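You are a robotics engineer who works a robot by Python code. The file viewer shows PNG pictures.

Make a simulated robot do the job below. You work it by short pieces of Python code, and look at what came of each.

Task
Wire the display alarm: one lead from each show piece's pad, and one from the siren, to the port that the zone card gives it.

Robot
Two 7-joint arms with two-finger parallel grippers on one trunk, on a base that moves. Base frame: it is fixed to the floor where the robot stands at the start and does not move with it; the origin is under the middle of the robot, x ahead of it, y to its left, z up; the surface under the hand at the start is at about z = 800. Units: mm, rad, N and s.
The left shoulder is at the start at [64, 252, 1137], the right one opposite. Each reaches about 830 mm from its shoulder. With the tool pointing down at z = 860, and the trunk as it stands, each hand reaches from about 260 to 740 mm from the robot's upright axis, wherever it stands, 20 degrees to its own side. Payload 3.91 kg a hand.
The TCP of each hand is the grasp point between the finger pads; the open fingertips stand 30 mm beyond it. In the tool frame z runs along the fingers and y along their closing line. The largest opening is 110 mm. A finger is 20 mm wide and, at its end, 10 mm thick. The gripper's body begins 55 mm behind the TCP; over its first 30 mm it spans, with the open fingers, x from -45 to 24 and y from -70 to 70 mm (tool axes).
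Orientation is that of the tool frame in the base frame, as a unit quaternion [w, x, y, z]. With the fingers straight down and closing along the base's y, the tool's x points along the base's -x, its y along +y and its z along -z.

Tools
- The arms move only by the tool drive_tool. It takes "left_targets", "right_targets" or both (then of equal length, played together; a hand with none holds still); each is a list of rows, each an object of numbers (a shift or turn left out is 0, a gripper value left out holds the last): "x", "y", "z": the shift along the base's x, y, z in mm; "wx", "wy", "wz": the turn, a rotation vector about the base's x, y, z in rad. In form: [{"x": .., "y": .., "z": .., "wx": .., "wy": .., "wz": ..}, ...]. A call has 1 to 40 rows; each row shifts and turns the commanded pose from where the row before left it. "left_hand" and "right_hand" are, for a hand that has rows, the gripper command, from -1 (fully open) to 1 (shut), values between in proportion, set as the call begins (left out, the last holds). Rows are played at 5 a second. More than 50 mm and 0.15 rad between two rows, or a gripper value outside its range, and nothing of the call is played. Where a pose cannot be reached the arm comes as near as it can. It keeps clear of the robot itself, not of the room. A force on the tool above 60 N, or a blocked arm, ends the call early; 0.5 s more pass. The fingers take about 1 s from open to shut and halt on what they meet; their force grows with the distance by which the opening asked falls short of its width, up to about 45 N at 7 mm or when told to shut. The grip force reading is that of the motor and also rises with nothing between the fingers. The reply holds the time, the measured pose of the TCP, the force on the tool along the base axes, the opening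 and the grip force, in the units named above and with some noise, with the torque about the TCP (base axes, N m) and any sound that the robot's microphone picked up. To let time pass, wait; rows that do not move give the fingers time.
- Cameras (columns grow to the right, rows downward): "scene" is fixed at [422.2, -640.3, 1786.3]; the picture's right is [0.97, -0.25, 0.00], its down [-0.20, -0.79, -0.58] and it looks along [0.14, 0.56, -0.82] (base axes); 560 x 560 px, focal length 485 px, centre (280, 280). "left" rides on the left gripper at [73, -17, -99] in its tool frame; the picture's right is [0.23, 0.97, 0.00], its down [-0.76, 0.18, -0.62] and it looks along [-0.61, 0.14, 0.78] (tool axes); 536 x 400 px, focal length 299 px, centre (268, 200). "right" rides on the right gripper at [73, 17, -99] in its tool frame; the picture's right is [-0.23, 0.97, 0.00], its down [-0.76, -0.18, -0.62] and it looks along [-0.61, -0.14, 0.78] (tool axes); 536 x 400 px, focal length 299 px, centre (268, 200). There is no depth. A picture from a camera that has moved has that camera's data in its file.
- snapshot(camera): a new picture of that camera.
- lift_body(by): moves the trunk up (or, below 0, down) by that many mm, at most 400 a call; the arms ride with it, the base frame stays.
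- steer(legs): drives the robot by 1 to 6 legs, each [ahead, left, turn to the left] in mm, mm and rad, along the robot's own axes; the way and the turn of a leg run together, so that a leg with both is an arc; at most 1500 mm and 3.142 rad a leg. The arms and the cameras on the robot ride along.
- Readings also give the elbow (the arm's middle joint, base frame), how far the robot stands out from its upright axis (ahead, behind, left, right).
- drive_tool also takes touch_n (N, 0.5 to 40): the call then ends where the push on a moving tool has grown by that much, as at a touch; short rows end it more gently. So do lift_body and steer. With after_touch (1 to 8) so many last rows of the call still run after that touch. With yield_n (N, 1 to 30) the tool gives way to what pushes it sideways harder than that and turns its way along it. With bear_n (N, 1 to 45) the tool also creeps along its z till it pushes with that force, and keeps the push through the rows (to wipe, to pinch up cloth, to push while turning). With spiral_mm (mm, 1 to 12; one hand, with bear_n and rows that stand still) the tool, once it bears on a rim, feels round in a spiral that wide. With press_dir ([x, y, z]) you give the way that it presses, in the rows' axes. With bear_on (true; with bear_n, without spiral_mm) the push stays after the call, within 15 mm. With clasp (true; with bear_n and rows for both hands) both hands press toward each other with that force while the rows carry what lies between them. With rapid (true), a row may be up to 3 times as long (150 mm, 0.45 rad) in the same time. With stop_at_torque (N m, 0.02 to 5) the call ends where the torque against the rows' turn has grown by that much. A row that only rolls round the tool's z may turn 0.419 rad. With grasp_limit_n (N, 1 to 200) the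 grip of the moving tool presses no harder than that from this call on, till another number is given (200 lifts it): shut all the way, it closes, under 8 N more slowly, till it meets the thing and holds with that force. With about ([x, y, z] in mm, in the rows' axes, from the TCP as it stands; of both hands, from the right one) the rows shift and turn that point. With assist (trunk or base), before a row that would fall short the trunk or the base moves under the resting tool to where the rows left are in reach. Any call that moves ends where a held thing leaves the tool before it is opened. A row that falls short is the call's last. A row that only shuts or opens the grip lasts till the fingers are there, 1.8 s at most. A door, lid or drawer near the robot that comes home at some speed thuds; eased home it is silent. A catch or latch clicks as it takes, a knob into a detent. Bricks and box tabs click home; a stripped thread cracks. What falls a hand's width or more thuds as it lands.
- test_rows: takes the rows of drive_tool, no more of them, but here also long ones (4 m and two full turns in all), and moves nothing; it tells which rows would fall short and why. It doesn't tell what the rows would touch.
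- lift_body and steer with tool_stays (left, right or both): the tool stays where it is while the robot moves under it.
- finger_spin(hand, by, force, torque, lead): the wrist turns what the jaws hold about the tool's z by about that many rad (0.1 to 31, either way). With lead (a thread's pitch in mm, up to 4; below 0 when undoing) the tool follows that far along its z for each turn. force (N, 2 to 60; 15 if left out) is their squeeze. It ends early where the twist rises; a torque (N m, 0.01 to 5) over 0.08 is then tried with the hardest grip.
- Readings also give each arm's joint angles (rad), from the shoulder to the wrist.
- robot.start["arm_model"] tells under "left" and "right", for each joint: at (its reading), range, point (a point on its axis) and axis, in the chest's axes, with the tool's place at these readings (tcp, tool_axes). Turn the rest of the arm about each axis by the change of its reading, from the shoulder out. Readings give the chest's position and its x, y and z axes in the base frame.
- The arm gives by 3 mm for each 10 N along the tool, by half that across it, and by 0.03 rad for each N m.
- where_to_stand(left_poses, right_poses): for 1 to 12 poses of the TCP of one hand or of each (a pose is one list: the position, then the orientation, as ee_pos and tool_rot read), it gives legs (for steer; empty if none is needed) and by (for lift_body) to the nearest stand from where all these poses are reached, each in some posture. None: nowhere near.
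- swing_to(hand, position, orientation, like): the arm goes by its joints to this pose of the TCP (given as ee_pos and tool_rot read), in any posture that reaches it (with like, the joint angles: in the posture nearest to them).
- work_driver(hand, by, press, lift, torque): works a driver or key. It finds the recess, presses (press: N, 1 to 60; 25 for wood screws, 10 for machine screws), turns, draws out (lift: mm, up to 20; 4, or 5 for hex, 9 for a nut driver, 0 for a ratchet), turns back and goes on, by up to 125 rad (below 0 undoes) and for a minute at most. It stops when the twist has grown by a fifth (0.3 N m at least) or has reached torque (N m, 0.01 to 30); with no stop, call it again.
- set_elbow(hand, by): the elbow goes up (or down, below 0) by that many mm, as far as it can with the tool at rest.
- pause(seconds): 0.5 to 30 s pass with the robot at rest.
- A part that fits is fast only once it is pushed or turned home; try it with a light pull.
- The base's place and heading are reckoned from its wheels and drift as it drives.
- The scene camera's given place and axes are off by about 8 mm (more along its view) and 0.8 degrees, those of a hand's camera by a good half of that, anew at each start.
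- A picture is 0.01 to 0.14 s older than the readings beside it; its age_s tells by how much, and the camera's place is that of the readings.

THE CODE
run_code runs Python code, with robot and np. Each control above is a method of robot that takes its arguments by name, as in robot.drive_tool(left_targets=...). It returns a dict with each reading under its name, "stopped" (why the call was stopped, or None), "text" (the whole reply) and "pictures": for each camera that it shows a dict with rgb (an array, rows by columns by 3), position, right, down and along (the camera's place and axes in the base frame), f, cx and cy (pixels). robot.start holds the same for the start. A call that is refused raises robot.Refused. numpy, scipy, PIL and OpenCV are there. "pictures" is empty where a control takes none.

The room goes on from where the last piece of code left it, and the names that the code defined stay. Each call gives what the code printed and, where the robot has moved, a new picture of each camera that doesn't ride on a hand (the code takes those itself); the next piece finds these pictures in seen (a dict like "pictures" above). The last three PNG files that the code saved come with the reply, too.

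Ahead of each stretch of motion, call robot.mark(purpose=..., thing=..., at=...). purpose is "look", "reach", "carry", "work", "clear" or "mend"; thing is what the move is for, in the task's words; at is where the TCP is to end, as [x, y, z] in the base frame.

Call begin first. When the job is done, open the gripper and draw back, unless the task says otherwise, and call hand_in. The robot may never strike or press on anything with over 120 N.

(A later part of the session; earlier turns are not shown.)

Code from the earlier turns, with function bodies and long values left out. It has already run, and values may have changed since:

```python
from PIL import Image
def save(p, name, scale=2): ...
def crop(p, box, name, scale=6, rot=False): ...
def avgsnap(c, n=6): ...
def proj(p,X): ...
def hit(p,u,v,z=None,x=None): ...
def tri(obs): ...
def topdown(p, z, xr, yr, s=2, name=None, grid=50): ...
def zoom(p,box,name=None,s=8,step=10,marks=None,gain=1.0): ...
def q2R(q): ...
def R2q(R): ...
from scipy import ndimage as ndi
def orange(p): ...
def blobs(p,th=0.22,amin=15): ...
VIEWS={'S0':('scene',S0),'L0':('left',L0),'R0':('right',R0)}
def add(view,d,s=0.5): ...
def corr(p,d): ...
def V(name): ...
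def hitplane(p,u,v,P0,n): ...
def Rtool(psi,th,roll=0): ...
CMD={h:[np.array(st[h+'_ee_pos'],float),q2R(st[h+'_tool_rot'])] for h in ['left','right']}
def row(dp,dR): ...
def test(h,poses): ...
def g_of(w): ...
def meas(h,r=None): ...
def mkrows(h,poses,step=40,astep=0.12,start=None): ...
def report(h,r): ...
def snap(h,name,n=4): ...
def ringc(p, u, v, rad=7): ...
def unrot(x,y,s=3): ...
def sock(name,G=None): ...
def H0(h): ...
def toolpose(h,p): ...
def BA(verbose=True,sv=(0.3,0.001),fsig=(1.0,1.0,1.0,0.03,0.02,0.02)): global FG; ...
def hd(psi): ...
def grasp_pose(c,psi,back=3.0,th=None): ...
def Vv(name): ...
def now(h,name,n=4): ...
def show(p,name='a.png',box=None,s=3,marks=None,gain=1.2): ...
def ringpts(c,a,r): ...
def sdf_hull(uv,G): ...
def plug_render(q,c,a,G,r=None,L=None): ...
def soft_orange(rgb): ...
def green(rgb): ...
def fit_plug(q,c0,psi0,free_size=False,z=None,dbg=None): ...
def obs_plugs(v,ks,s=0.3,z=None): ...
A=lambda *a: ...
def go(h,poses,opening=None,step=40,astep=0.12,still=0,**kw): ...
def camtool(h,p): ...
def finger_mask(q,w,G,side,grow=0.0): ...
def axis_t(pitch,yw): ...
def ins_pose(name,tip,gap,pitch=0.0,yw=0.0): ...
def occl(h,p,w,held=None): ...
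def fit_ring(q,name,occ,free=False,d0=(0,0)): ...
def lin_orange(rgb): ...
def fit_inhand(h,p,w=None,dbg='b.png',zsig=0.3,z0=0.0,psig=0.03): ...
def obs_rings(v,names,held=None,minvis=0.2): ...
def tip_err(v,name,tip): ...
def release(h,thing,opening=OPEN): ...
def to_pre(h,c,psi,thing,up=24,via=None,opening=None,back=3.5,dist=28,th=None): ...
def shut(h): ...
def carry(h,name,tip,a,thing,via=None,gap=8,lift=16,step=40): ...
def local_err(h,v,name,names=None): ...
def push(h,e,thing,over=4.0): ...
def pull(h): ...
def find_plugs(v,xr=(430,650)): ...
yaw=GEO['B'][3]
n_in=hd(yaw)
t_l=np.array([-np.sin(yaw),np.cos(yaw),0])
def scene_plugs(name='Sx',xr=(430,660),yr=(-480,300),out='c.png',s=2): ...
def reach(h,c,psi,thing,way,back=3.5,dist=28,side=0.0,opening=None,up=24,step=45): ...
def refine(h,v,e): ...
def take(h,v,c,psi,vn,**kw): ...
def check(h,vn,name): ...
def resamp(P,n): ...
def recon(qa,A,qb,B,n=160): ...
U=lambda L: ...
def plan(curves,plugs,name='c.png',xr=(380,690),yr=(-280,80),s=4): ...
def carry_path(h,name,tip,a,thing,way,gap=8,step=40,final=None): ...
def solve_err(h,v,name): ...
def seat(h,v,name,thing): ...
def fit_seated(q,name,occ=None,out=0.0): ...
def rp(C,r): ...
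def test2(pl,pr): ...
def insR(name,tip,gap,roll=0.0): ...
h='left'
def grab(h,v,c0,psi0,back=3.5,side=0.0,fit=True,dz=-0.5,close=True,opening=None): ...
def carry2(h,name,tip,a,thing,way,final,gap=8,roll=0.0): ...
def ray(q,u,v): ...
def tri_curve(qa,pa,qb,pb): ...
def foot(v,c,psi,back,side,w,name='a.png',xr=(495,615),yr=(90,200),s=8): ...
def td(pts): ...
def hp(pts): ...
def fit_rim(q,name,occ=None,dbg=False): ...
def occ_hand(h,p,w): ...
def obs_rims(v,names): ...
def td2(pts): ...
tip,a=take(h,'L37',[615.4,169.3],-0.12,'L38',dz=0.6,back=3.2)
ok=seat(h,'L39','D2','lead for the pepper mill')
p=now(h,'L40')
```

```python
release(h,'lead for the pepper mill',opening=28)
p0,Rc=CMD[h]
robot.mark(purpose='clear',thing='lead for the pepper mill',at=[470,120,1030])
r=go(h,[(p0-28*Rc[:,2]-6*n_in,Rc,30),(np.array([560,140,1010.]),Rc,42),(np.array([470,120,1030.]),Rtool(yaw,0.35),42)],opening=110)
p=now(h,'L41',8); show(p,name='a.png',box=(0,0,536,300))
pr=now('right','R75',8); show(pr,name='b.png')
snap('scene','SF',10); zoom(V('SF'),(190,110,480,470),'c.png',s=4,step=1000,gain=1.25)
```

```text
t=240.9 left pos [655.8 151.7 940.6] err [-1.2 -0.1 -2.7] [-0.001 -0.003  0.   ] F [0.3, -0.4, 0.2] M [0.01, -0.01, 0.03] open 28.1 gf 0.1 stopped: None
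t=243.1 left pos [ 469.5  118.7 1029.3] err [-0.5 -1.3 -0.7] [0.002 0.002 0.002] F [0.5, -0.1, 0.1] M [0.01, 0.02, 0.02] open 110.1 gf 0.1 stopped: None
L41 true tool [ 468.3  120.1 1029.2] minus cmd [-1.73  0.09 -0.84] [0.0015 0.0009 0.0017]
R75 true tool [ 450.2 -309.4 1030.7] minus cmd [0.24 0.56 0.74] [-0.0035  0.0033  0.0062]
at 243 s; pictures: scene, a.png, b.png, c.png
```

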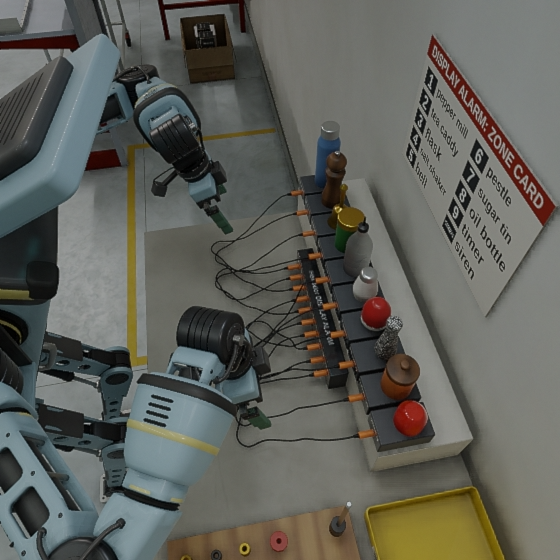

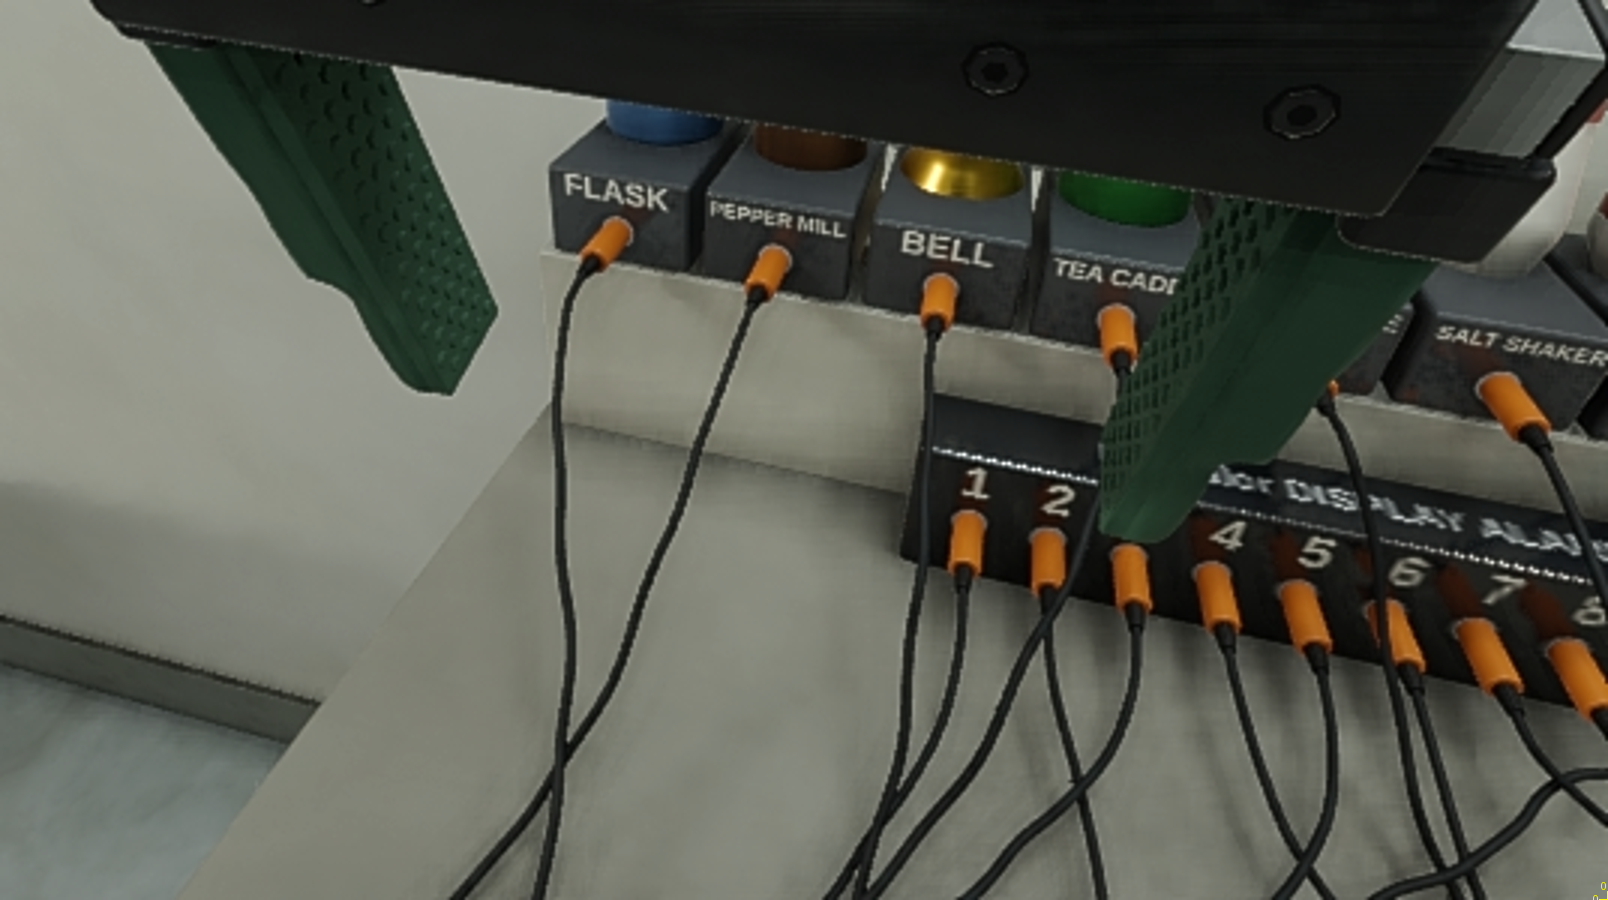

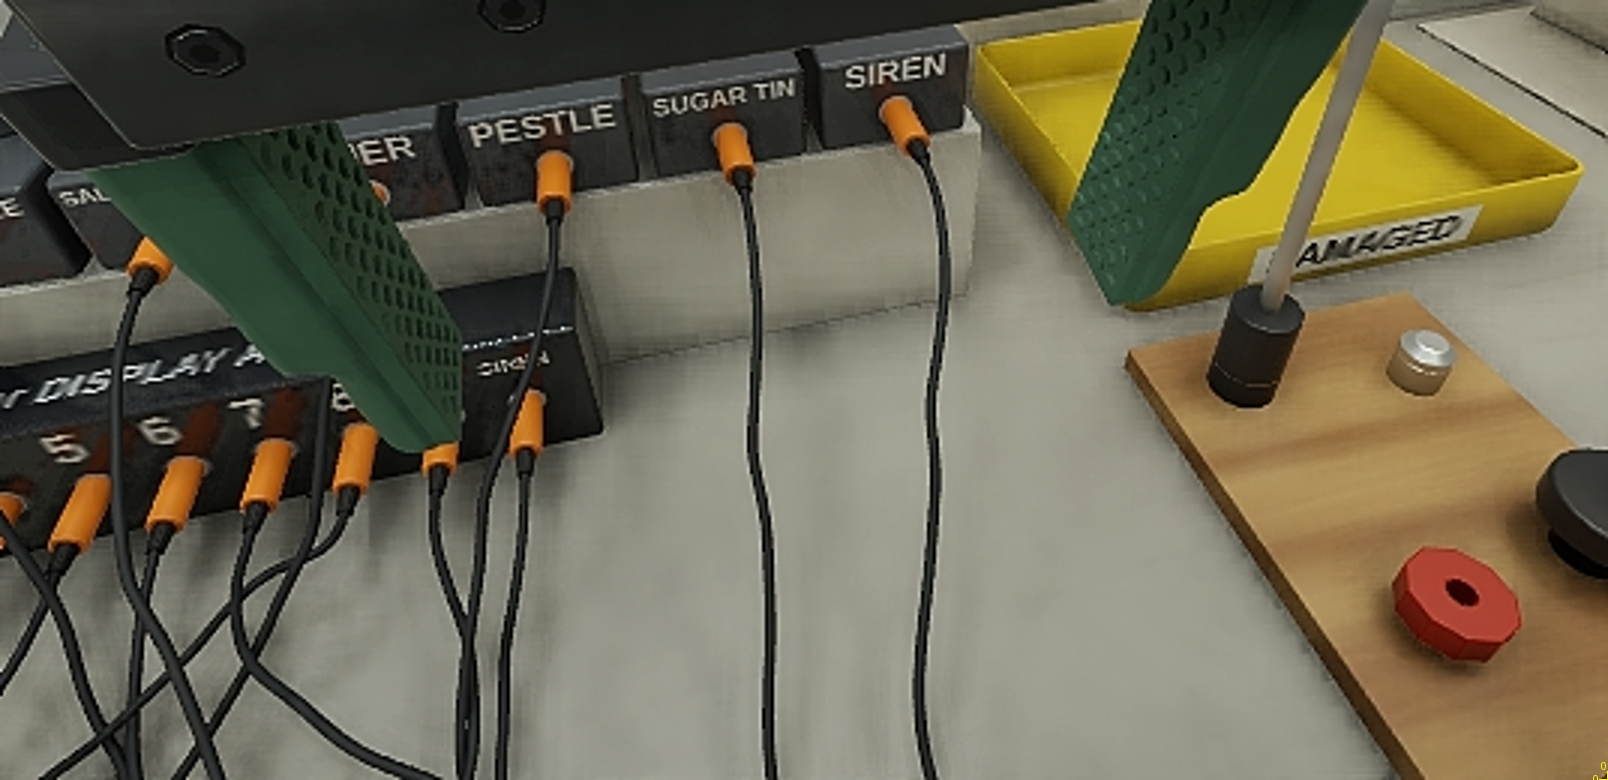

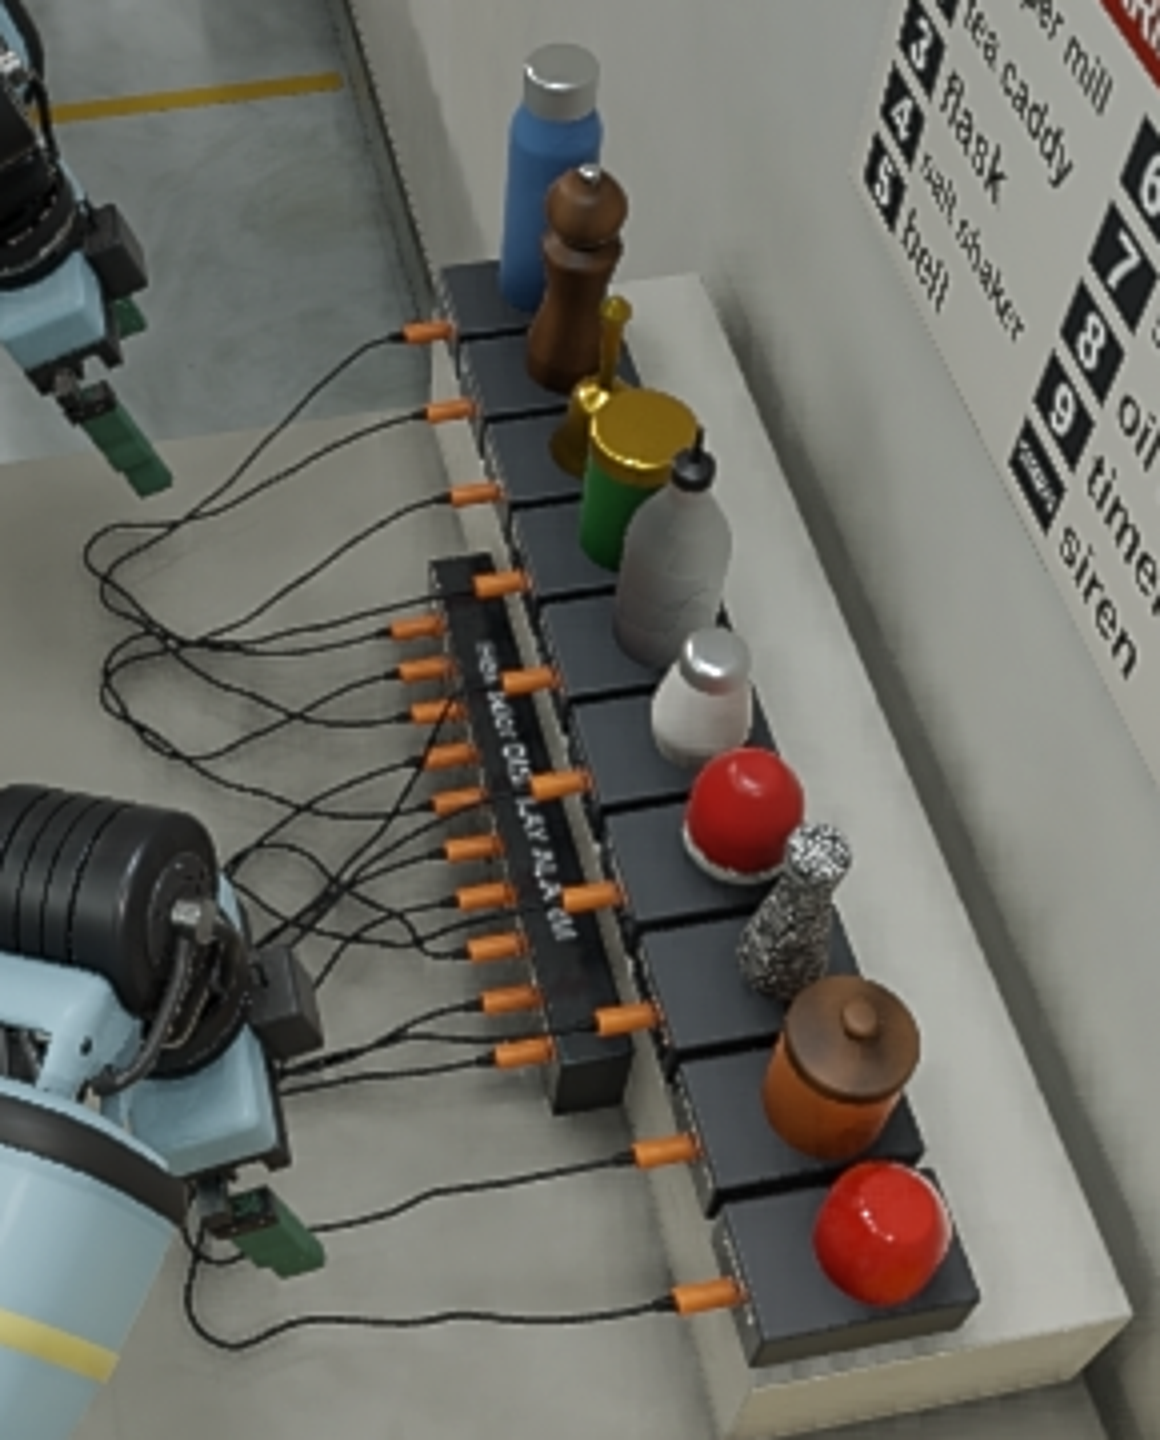

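```python
q=V('SF'); O=soft_orange(q['rgb'])*(q['rgb'][...,0]>70)
out={}
for n in ['B%d'%i for i in range(1,11)]+['D%d'%i for i in range(1,11)]:
    ds=np.arange(18,42,0.25); prof=[]
    for d in ds:
        w=proj(q,np.array([sock(n)-d*n_in+k*t_l for k in (-2.5,0,2.5)]))-0.5
        prof.append(ndi.map_coordinates(O,[w[:,1],w[:,0]],order=1).max())
    prof=np.array(prof); i=np.nonzero(prof>0.5*prof.max())[0].max(); out[n]=float(ds[i])
print('rear end, mm from the face:',out)
a0=robot.start['pictures']['scene']['rgb']; a1=q['rgb']
box=(270,105,560,560)
im=Image.new('RGB',(290*4+10,455*2))
im.paste(Image.fromarray(a0).crop(box).resize((580,910),Image.BICUBIC),(0,0)); im.paste(Image.fromarray(a1).crop(box).resize((580,910),Image.BICUBIC),(590,0)); im.save('a.png')
zoom(q,(400,25,560,325),'b.png',s=4,step=1000,gain=1.2)
```

```text
rear end, mm from the face: {'B1': 25.5, 'B2': 26.25, 'B3': 25.5, 'B4': 25.0, 'B5': 25.5, 'B6': 25.5, 'B7': 25.25, 'B8': 26.0, 'B9': 24.25, 'B10': 25.25, 'D1': 24.75, 'D2': 24.75, 'D3': 24.25, 'D4': 25.25, 'D5': 24.5, 'D6': 25.25, 'D7': 24.75, 'D8': 24.75, 'D9': 24.75, 'D10': 24.5}
at 243 s; pictures: a.png, b.png
```

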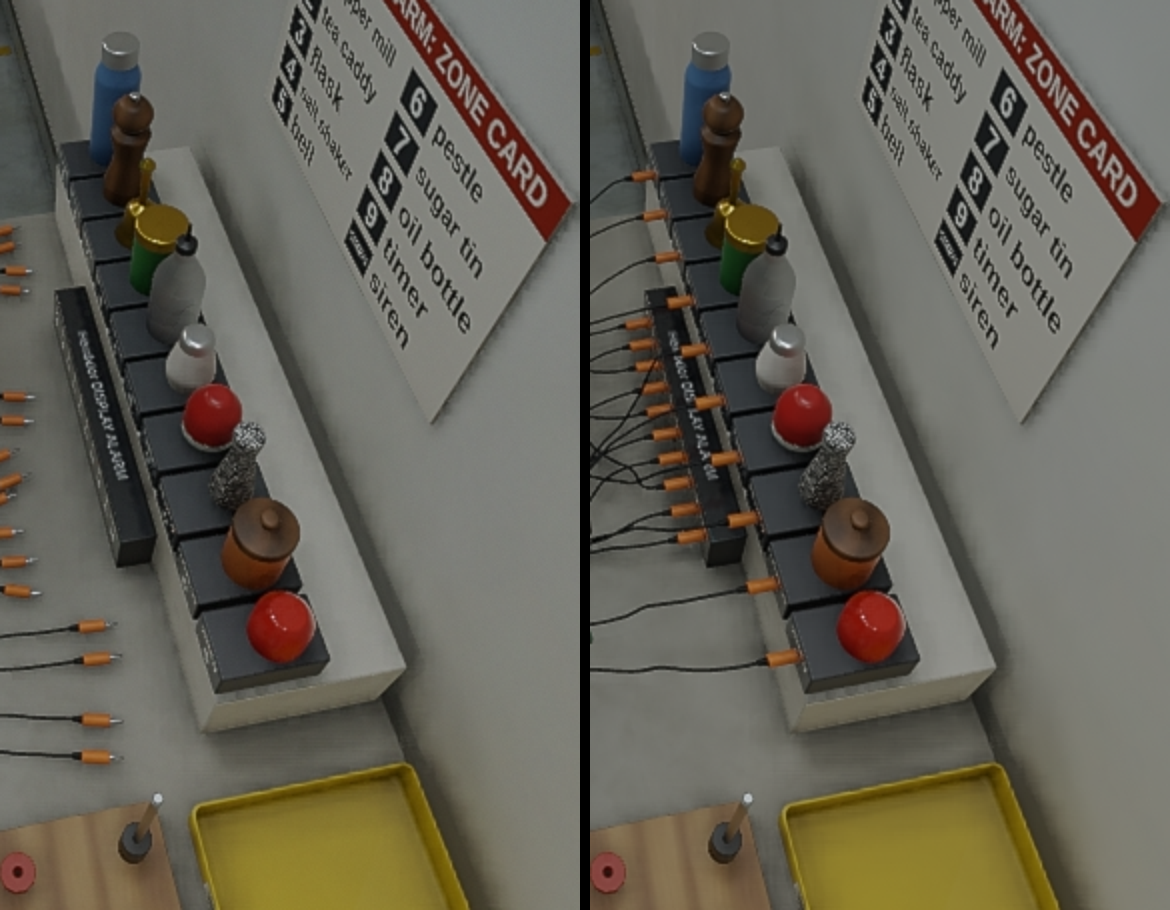

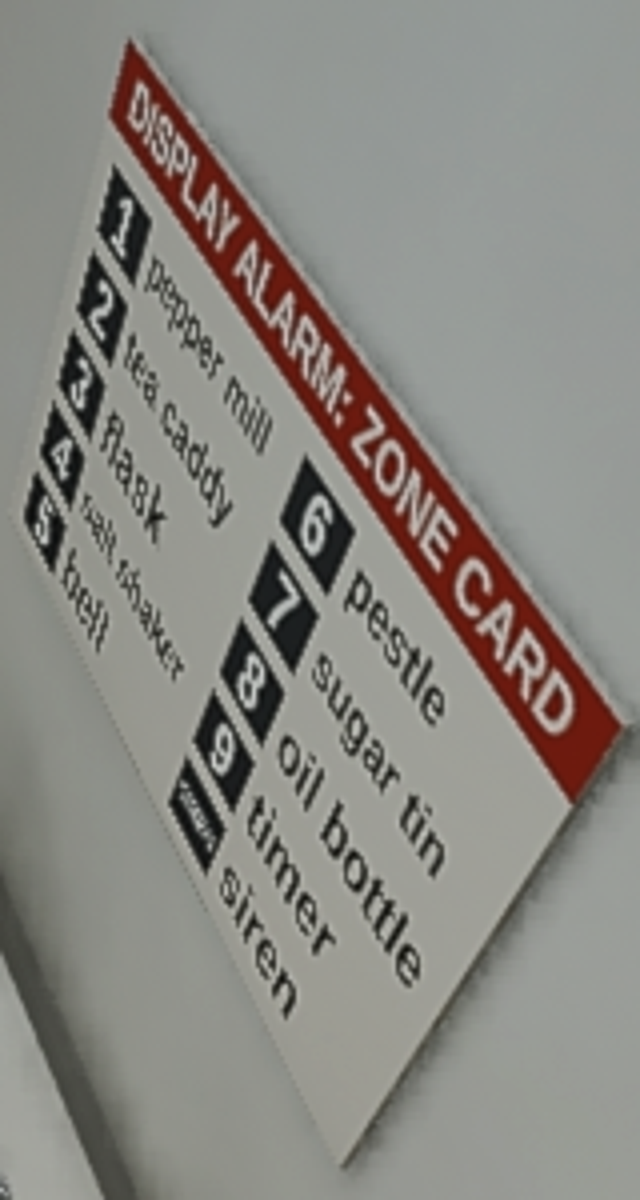

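Request:
hand_in()

```text
Handed in.
```

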